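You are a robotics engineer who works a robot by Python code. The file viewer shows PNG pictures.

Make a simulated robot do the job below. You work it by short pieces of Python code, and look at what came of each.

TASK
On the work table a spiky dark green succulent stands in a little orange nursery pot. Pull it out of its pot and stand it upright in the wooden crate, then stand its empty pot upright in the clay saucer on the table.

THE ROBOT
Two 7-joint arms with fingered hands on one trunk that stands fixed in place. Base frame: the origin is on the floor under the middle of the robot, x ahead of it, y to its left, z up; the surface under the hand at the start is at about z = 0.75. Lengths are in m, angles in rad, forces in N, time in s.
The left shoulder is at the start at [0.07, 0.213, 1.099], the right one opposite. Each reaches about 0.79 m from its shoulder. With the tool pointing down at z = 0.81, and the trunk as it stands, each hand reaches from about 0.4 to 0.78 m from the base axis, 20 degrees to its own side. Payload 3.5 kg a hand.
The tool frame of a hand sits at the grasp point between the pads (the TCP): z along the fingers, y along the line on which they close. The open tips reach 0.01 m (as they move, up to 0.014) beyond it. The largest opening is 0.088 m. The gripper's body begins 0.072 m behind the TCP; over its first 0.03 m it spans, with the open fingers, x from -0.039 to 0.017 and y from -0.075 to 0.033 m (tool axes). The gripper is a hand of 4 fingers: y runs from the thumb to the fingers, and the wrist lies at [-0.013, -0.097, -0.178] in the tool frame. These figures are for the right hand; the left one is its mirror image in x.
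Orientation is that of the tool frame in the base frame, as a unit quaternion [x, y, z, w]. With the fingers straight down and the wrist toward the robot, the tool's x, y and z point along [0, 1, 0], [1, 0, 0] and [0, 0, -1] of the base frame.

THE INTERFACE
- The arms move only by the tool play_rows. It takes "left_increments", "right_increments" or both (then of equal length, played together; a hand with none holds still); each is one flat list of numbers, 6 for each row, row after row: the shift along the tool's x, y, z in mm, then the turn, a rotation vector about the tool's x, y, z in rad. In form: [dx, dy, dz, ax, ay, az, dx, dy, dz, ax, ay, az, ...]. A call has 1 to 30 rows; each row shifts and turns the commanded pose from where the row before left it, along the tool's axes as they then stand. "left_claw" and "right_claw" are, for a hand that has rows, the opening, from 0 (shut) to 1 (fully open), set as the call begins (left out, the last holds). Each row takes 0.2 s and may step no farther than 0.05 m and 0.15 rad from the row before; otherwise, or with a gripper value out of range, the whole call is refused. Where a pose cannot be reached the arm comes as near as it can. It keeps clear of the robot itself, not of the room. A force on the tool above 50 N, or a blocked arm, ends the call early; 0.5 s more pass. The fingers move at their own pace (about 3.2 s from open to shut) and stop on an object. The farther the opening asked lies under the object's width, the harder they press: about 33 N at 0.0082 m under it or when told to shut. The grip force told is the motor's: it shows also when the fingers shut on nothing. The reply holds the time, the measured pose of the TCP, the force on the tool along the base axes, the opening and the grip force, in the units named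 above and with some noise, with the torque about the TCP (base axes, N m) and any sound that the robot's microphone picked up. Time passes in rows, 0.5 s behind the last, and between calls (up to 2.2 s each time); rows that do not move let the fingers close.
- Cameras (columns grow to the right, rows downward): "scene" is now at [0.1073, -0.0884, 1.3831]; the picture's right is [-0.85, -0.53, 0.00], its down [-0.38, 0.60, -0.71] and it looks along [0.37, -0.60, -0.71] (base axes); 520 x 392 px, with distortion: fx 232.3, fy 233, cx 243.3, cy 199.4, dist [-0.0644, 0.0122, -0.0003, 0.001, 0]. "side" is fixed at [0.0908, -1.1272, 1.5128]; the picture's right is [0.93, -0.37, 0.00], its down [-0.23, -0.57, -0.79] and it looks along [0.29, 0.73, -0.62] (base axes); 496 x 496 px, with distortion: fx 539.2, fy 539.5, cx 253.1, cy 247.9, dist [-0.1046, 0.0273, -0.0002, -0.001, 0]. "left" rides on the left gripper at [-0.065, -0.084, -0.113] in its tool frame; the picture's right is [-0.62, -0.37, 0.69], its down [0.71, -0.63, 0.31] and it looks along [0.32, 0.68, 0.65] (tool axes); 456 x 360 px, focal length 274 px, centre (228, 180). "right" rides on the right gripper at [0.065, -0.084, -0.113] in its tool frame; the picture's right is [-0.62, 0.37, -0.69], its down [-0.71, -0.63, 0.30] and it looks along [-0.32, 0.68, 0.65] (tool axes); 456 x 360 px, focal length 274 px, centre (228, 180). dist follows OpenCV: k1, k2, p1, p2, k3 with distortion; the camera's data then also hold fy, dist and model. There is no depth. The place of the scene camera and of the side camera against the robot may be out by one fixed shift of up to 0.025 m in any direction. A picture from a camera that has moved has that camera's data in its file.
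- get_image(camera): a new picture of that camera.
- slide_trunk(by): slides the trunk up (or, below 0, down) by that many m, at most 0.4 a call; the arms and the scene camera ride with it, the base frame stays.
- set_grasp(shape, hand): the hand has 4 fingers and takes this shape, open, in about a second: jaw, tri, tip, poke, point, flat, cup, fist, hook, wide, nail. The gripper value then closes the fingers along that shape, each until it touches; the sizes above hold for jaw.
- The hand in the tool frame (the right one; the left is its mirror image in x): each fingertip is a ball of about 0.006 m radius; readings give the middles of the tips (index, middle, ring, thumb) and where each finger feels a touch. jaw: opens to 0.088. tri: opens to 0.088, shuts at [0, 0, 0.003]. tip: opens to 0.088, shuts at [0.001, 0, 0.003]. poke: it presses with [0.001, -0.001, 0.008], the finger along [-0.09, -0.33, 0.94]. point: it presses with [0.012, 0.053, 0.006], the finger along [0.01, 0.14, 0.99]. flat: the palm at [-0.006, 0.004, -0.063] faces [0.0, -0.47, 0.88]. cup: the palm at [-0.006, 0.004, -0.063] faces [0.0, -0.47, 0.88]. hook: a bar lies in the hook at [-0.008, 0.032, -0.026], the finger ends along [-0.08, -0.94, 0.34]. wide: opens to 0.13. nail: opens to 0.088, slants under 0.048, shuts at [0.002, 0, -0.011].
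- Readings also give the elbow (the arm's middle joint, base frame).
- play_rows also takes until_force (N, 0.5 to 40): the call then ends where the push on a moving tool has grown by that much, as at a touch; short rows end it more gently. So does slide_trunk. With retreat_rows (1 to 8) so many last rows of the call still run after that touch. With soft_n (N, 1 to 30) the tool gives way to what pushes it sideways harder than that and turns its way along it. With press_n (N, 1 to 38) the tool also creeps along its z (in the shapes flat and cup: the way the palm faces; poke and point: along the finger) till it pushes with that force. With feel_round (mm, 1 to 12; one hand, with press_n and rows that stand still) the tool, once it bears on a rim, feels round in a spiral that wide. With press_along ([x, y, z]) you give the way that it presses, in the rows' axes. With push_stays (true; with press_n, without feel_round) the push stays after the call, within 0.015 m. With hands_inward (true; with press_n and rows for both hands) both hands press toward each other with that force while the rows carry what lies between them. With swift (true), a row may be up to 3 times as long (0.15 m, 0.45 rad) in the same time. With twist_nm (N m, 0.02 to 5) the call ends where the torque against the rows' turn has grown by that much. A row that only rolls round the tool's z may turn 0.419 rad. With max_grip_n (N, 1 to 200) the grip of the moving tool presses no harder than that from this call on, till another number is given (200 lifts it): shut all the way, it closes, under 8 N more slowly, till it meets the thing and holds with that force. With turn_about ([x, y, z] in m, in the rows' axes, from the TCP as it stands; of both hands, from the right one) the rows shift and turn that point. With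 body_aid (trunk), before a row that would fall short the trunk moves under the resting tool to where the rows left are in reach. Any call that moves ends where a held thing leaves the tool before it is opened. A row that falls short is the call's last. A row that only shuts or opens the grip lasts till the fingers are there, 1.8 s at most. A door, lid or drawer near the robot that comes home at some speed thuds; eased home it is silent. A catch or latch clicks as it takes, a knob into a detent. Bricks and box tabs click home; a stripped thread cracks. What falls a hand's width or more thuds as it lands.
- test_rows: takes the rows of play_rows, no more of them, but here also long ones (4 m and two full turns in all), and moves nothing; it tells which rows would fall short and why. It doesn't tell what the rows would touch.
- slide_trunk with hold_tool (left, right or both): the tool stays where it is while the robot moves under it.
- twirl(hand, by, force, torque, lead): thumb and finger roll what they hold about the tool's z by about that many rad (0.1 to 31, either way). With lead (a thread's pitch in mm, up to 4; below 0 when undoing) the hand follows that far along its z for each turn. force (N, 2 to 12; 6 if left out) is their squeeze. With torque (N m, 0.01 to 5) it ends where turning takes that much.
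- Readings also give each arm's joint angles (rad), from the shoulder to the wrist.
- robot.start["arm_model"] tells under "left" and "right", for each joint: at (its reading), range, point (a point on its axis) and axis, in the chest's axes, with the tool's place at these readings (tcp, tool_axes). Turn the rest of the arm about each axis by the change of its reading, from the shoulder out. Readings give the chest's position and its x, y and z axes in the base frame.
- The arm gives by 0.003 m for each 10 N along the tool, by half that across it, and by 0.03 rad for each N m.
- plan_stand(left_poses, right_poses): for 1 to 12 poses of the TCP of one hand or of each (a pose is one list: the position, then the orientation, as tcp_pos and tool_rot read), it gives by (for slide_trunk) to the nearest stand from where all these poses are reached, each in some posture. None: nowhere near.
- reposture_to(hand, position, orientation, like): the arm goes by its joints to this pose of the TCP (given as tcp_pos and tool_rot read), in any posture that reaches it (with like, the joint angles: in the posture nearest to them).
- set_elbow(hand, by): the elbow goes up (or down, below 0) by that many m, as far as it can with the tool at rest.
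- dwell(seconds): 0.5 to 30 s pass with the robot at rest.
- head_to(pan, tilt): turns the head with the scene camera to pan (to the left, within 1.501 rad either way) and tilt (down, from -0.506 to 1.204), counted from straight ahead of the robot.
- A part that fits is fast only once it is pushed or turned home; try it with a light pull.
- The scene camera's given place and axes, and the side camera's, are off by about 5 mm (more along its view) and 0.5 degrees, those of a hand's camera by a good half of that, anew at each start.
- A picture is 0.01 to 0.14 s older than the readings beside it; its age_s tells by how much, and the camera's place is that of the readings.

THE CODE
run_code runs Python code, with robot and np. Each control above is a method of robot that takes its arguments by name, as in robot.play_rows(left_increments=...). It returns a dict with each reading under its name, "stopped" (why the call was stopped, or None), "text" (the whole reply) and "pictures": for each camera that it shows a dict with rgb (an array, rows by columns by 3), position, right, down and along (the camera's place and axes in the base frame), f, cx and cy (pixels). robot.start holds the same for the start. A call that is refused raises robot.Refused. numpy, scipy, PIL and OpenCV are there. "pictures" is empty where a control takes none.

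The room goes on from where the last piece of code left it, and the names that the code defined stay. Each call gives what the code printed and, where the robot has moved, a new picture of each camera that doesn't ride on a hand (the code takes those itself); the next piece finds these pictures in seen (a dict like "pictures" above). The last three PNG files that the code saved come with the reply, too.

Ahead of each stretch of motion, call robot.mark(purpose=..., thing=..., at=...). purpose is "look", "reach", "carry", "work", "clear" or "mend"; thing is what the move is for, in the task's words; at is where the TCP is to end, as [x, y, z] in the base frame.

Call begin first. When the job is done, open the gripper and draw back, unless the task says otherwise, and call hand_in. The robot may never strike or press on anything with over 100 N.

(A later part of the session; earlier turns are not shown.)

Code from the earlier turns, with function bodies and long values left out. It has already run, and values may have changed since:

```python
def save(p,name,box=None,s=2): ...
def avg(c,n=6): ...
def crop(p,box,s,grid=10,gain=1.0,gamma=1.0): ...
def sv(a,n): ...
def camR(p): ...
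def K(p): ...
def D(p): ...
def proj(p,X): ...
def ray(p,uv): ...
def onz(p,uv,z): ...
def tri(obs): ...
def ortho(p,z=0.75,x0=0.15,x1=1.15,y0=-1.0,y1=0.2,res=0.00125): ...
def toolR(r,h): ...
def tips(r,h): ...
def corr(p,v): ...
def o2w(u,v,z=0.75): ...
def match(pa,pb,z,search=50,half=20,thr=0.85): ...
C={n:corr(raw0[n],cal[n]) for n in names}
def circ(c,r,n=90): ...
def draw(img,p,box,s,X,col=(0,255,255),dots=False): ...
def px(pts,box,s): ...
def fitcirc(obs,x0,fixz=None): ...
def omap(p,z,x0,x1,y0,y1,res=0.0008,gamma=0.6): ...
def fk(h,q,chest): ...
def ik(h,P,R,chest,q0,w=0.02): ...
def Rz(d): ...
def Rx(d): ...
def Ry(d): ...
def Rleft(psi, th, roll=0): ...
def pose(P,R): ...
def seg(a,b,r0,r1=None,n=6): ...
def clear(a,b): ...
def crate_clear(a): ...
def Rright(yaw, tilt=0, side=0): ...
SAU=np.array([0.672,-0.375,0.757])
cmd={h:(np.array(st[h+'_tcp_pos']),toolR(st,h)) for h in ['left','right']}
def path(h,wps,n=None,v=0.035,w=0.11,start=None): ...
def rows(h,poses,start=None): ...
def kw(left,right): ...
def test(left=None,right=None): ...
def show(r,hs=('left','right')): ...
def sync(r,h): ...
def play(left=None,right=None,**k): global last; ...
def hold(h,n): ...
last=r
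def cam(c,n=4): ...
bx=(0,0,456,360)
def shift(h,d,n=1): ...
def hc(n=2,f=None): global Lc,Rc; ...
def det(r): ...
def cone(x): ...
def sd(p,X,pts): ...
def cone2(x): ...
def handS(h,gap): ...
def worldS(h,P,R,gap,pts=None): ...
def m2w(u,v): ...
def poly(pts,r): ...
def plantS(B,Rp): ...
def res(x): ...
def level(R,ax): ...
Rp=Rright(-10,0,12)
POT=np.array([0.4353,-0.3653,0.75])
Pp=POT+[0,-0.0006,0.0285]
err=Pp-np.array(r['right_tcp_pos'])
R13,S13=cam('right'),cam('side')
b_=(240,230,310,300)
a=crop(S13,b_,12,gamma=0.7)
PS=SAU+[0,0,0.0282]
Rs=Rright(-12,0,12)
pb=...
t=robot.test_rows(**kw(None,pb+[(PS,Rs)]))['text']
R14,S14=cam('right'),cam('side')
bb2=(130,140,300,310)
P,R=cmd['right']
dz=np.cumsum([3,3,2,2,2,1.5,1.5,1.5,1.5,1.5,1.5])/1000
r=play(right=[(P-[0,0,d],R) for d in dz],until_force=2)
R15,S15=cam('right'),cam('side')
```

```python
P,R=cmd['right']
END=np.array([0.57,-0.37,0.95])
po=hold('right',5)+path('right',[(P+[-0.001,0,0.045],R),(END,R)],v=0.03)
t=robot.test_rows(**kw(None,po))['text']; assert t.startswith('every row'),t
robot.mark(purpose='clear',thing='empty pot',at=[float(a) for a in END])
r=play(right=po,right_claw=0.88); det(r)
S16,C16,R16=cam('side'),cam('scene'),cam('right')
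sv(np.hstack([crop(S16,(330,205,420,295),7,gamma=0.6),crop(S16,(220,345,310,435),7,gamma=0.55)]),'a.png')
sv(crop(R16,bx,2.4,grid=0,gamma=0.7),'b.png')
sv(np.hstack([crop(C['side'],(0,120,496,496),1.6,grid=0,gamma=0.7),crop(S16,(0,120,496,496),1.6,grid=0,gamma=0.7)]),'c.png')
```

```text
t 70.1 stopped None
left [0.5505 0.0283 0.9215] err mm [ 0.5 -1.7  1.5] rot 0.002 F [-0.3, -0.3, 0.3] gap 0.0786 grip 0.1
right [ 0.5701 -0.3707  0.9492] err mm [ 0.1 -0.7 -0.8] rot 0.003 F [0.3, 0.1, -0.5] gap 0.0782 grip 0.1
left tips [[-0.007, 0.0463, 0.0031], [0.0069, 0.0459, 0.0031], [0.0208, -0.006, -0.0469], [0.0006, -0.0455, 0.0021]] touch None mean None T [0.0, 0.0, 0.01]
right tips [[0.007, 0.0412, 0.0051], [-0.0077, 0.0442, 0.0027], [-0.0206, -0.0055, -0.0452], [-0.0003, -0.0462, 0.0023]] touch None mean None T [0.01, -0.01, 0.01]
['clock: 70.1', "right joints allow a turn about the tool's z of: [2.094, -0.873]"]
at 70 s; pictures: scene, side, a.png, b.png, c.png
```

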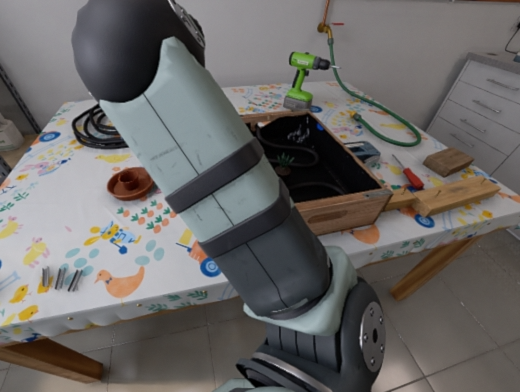

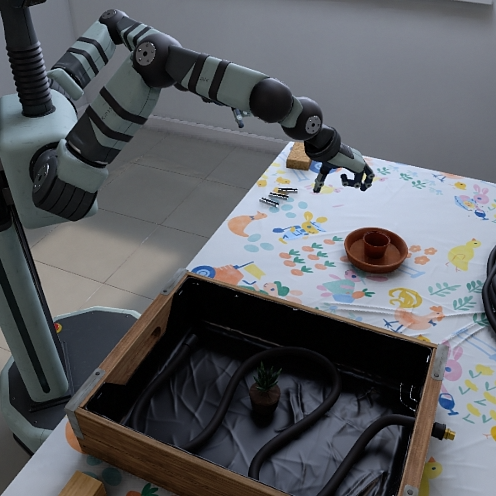

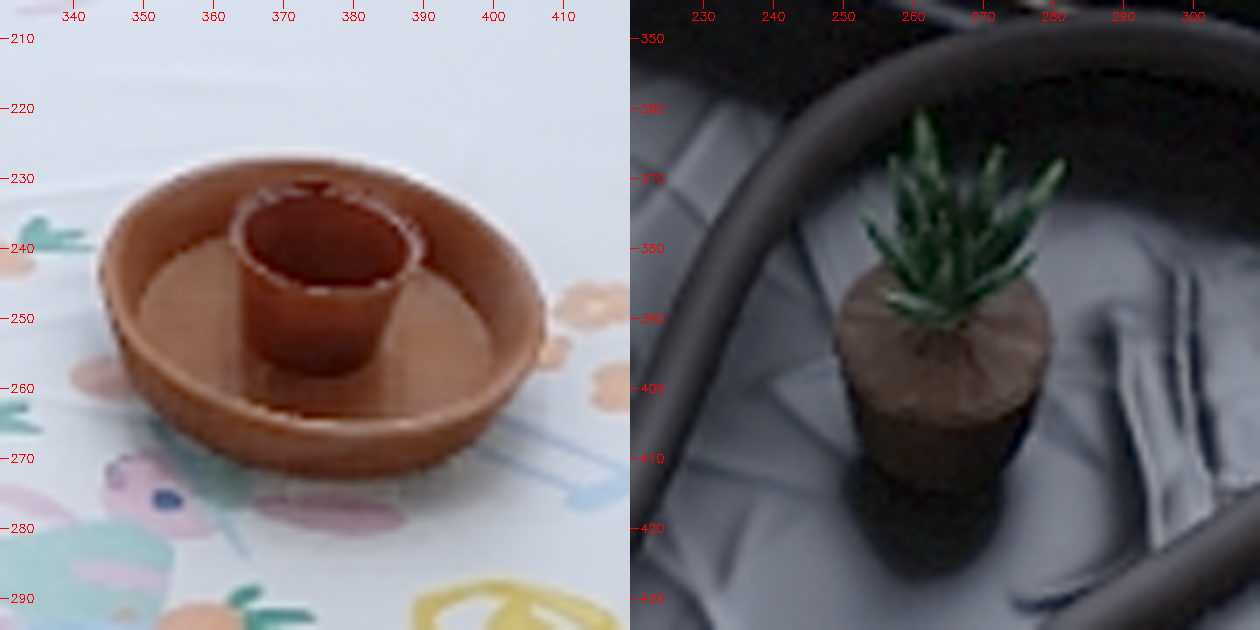

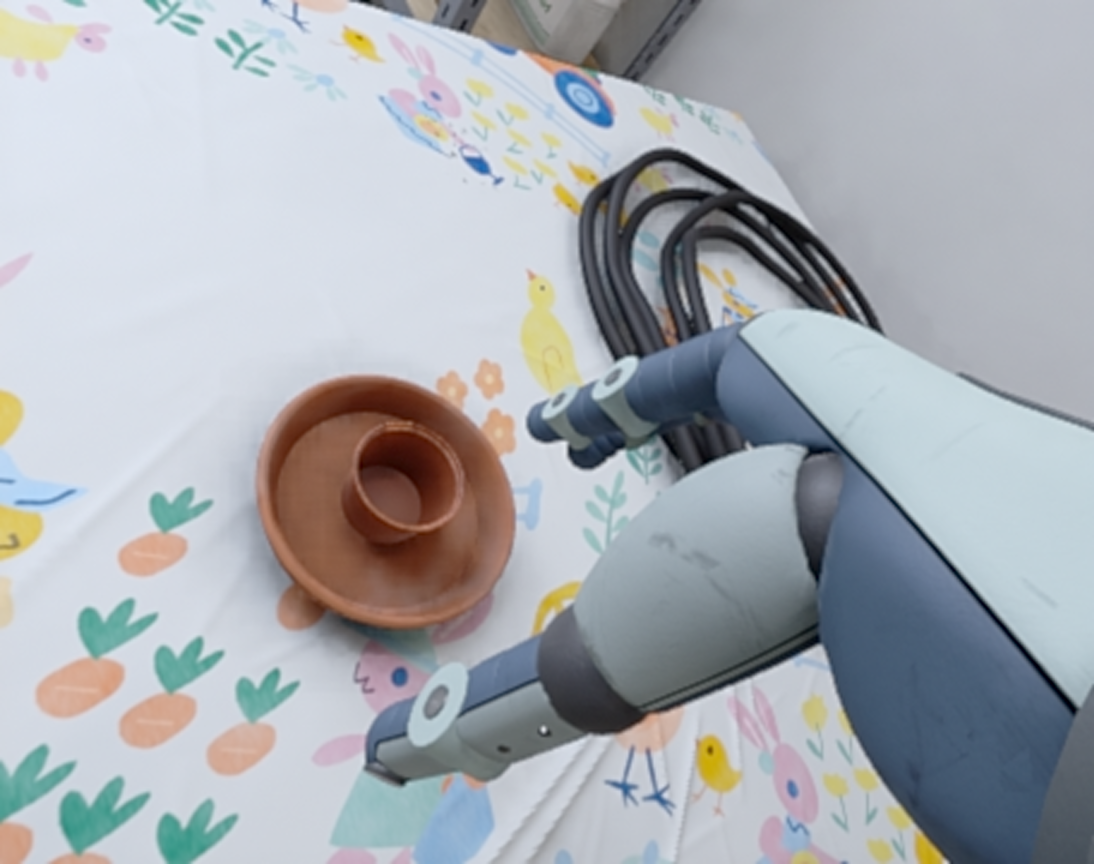

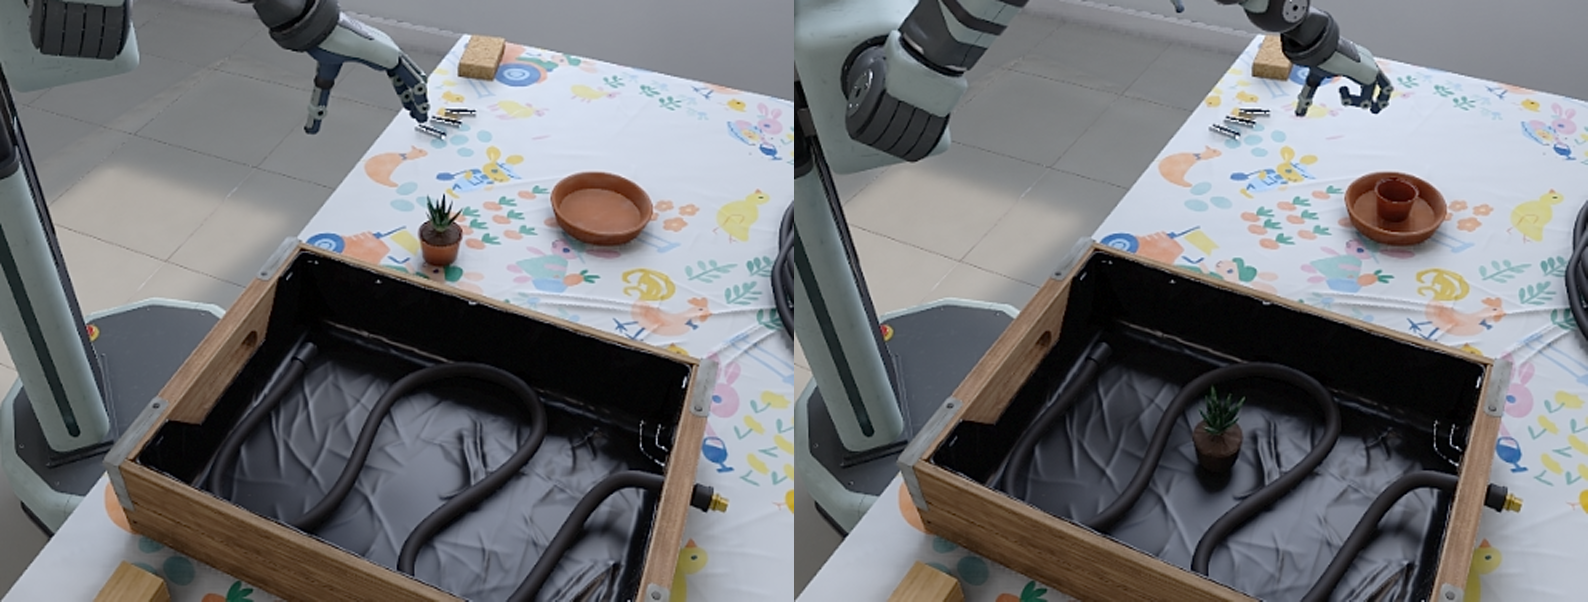

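Request:
hand_in()

```text
Handed in.
```

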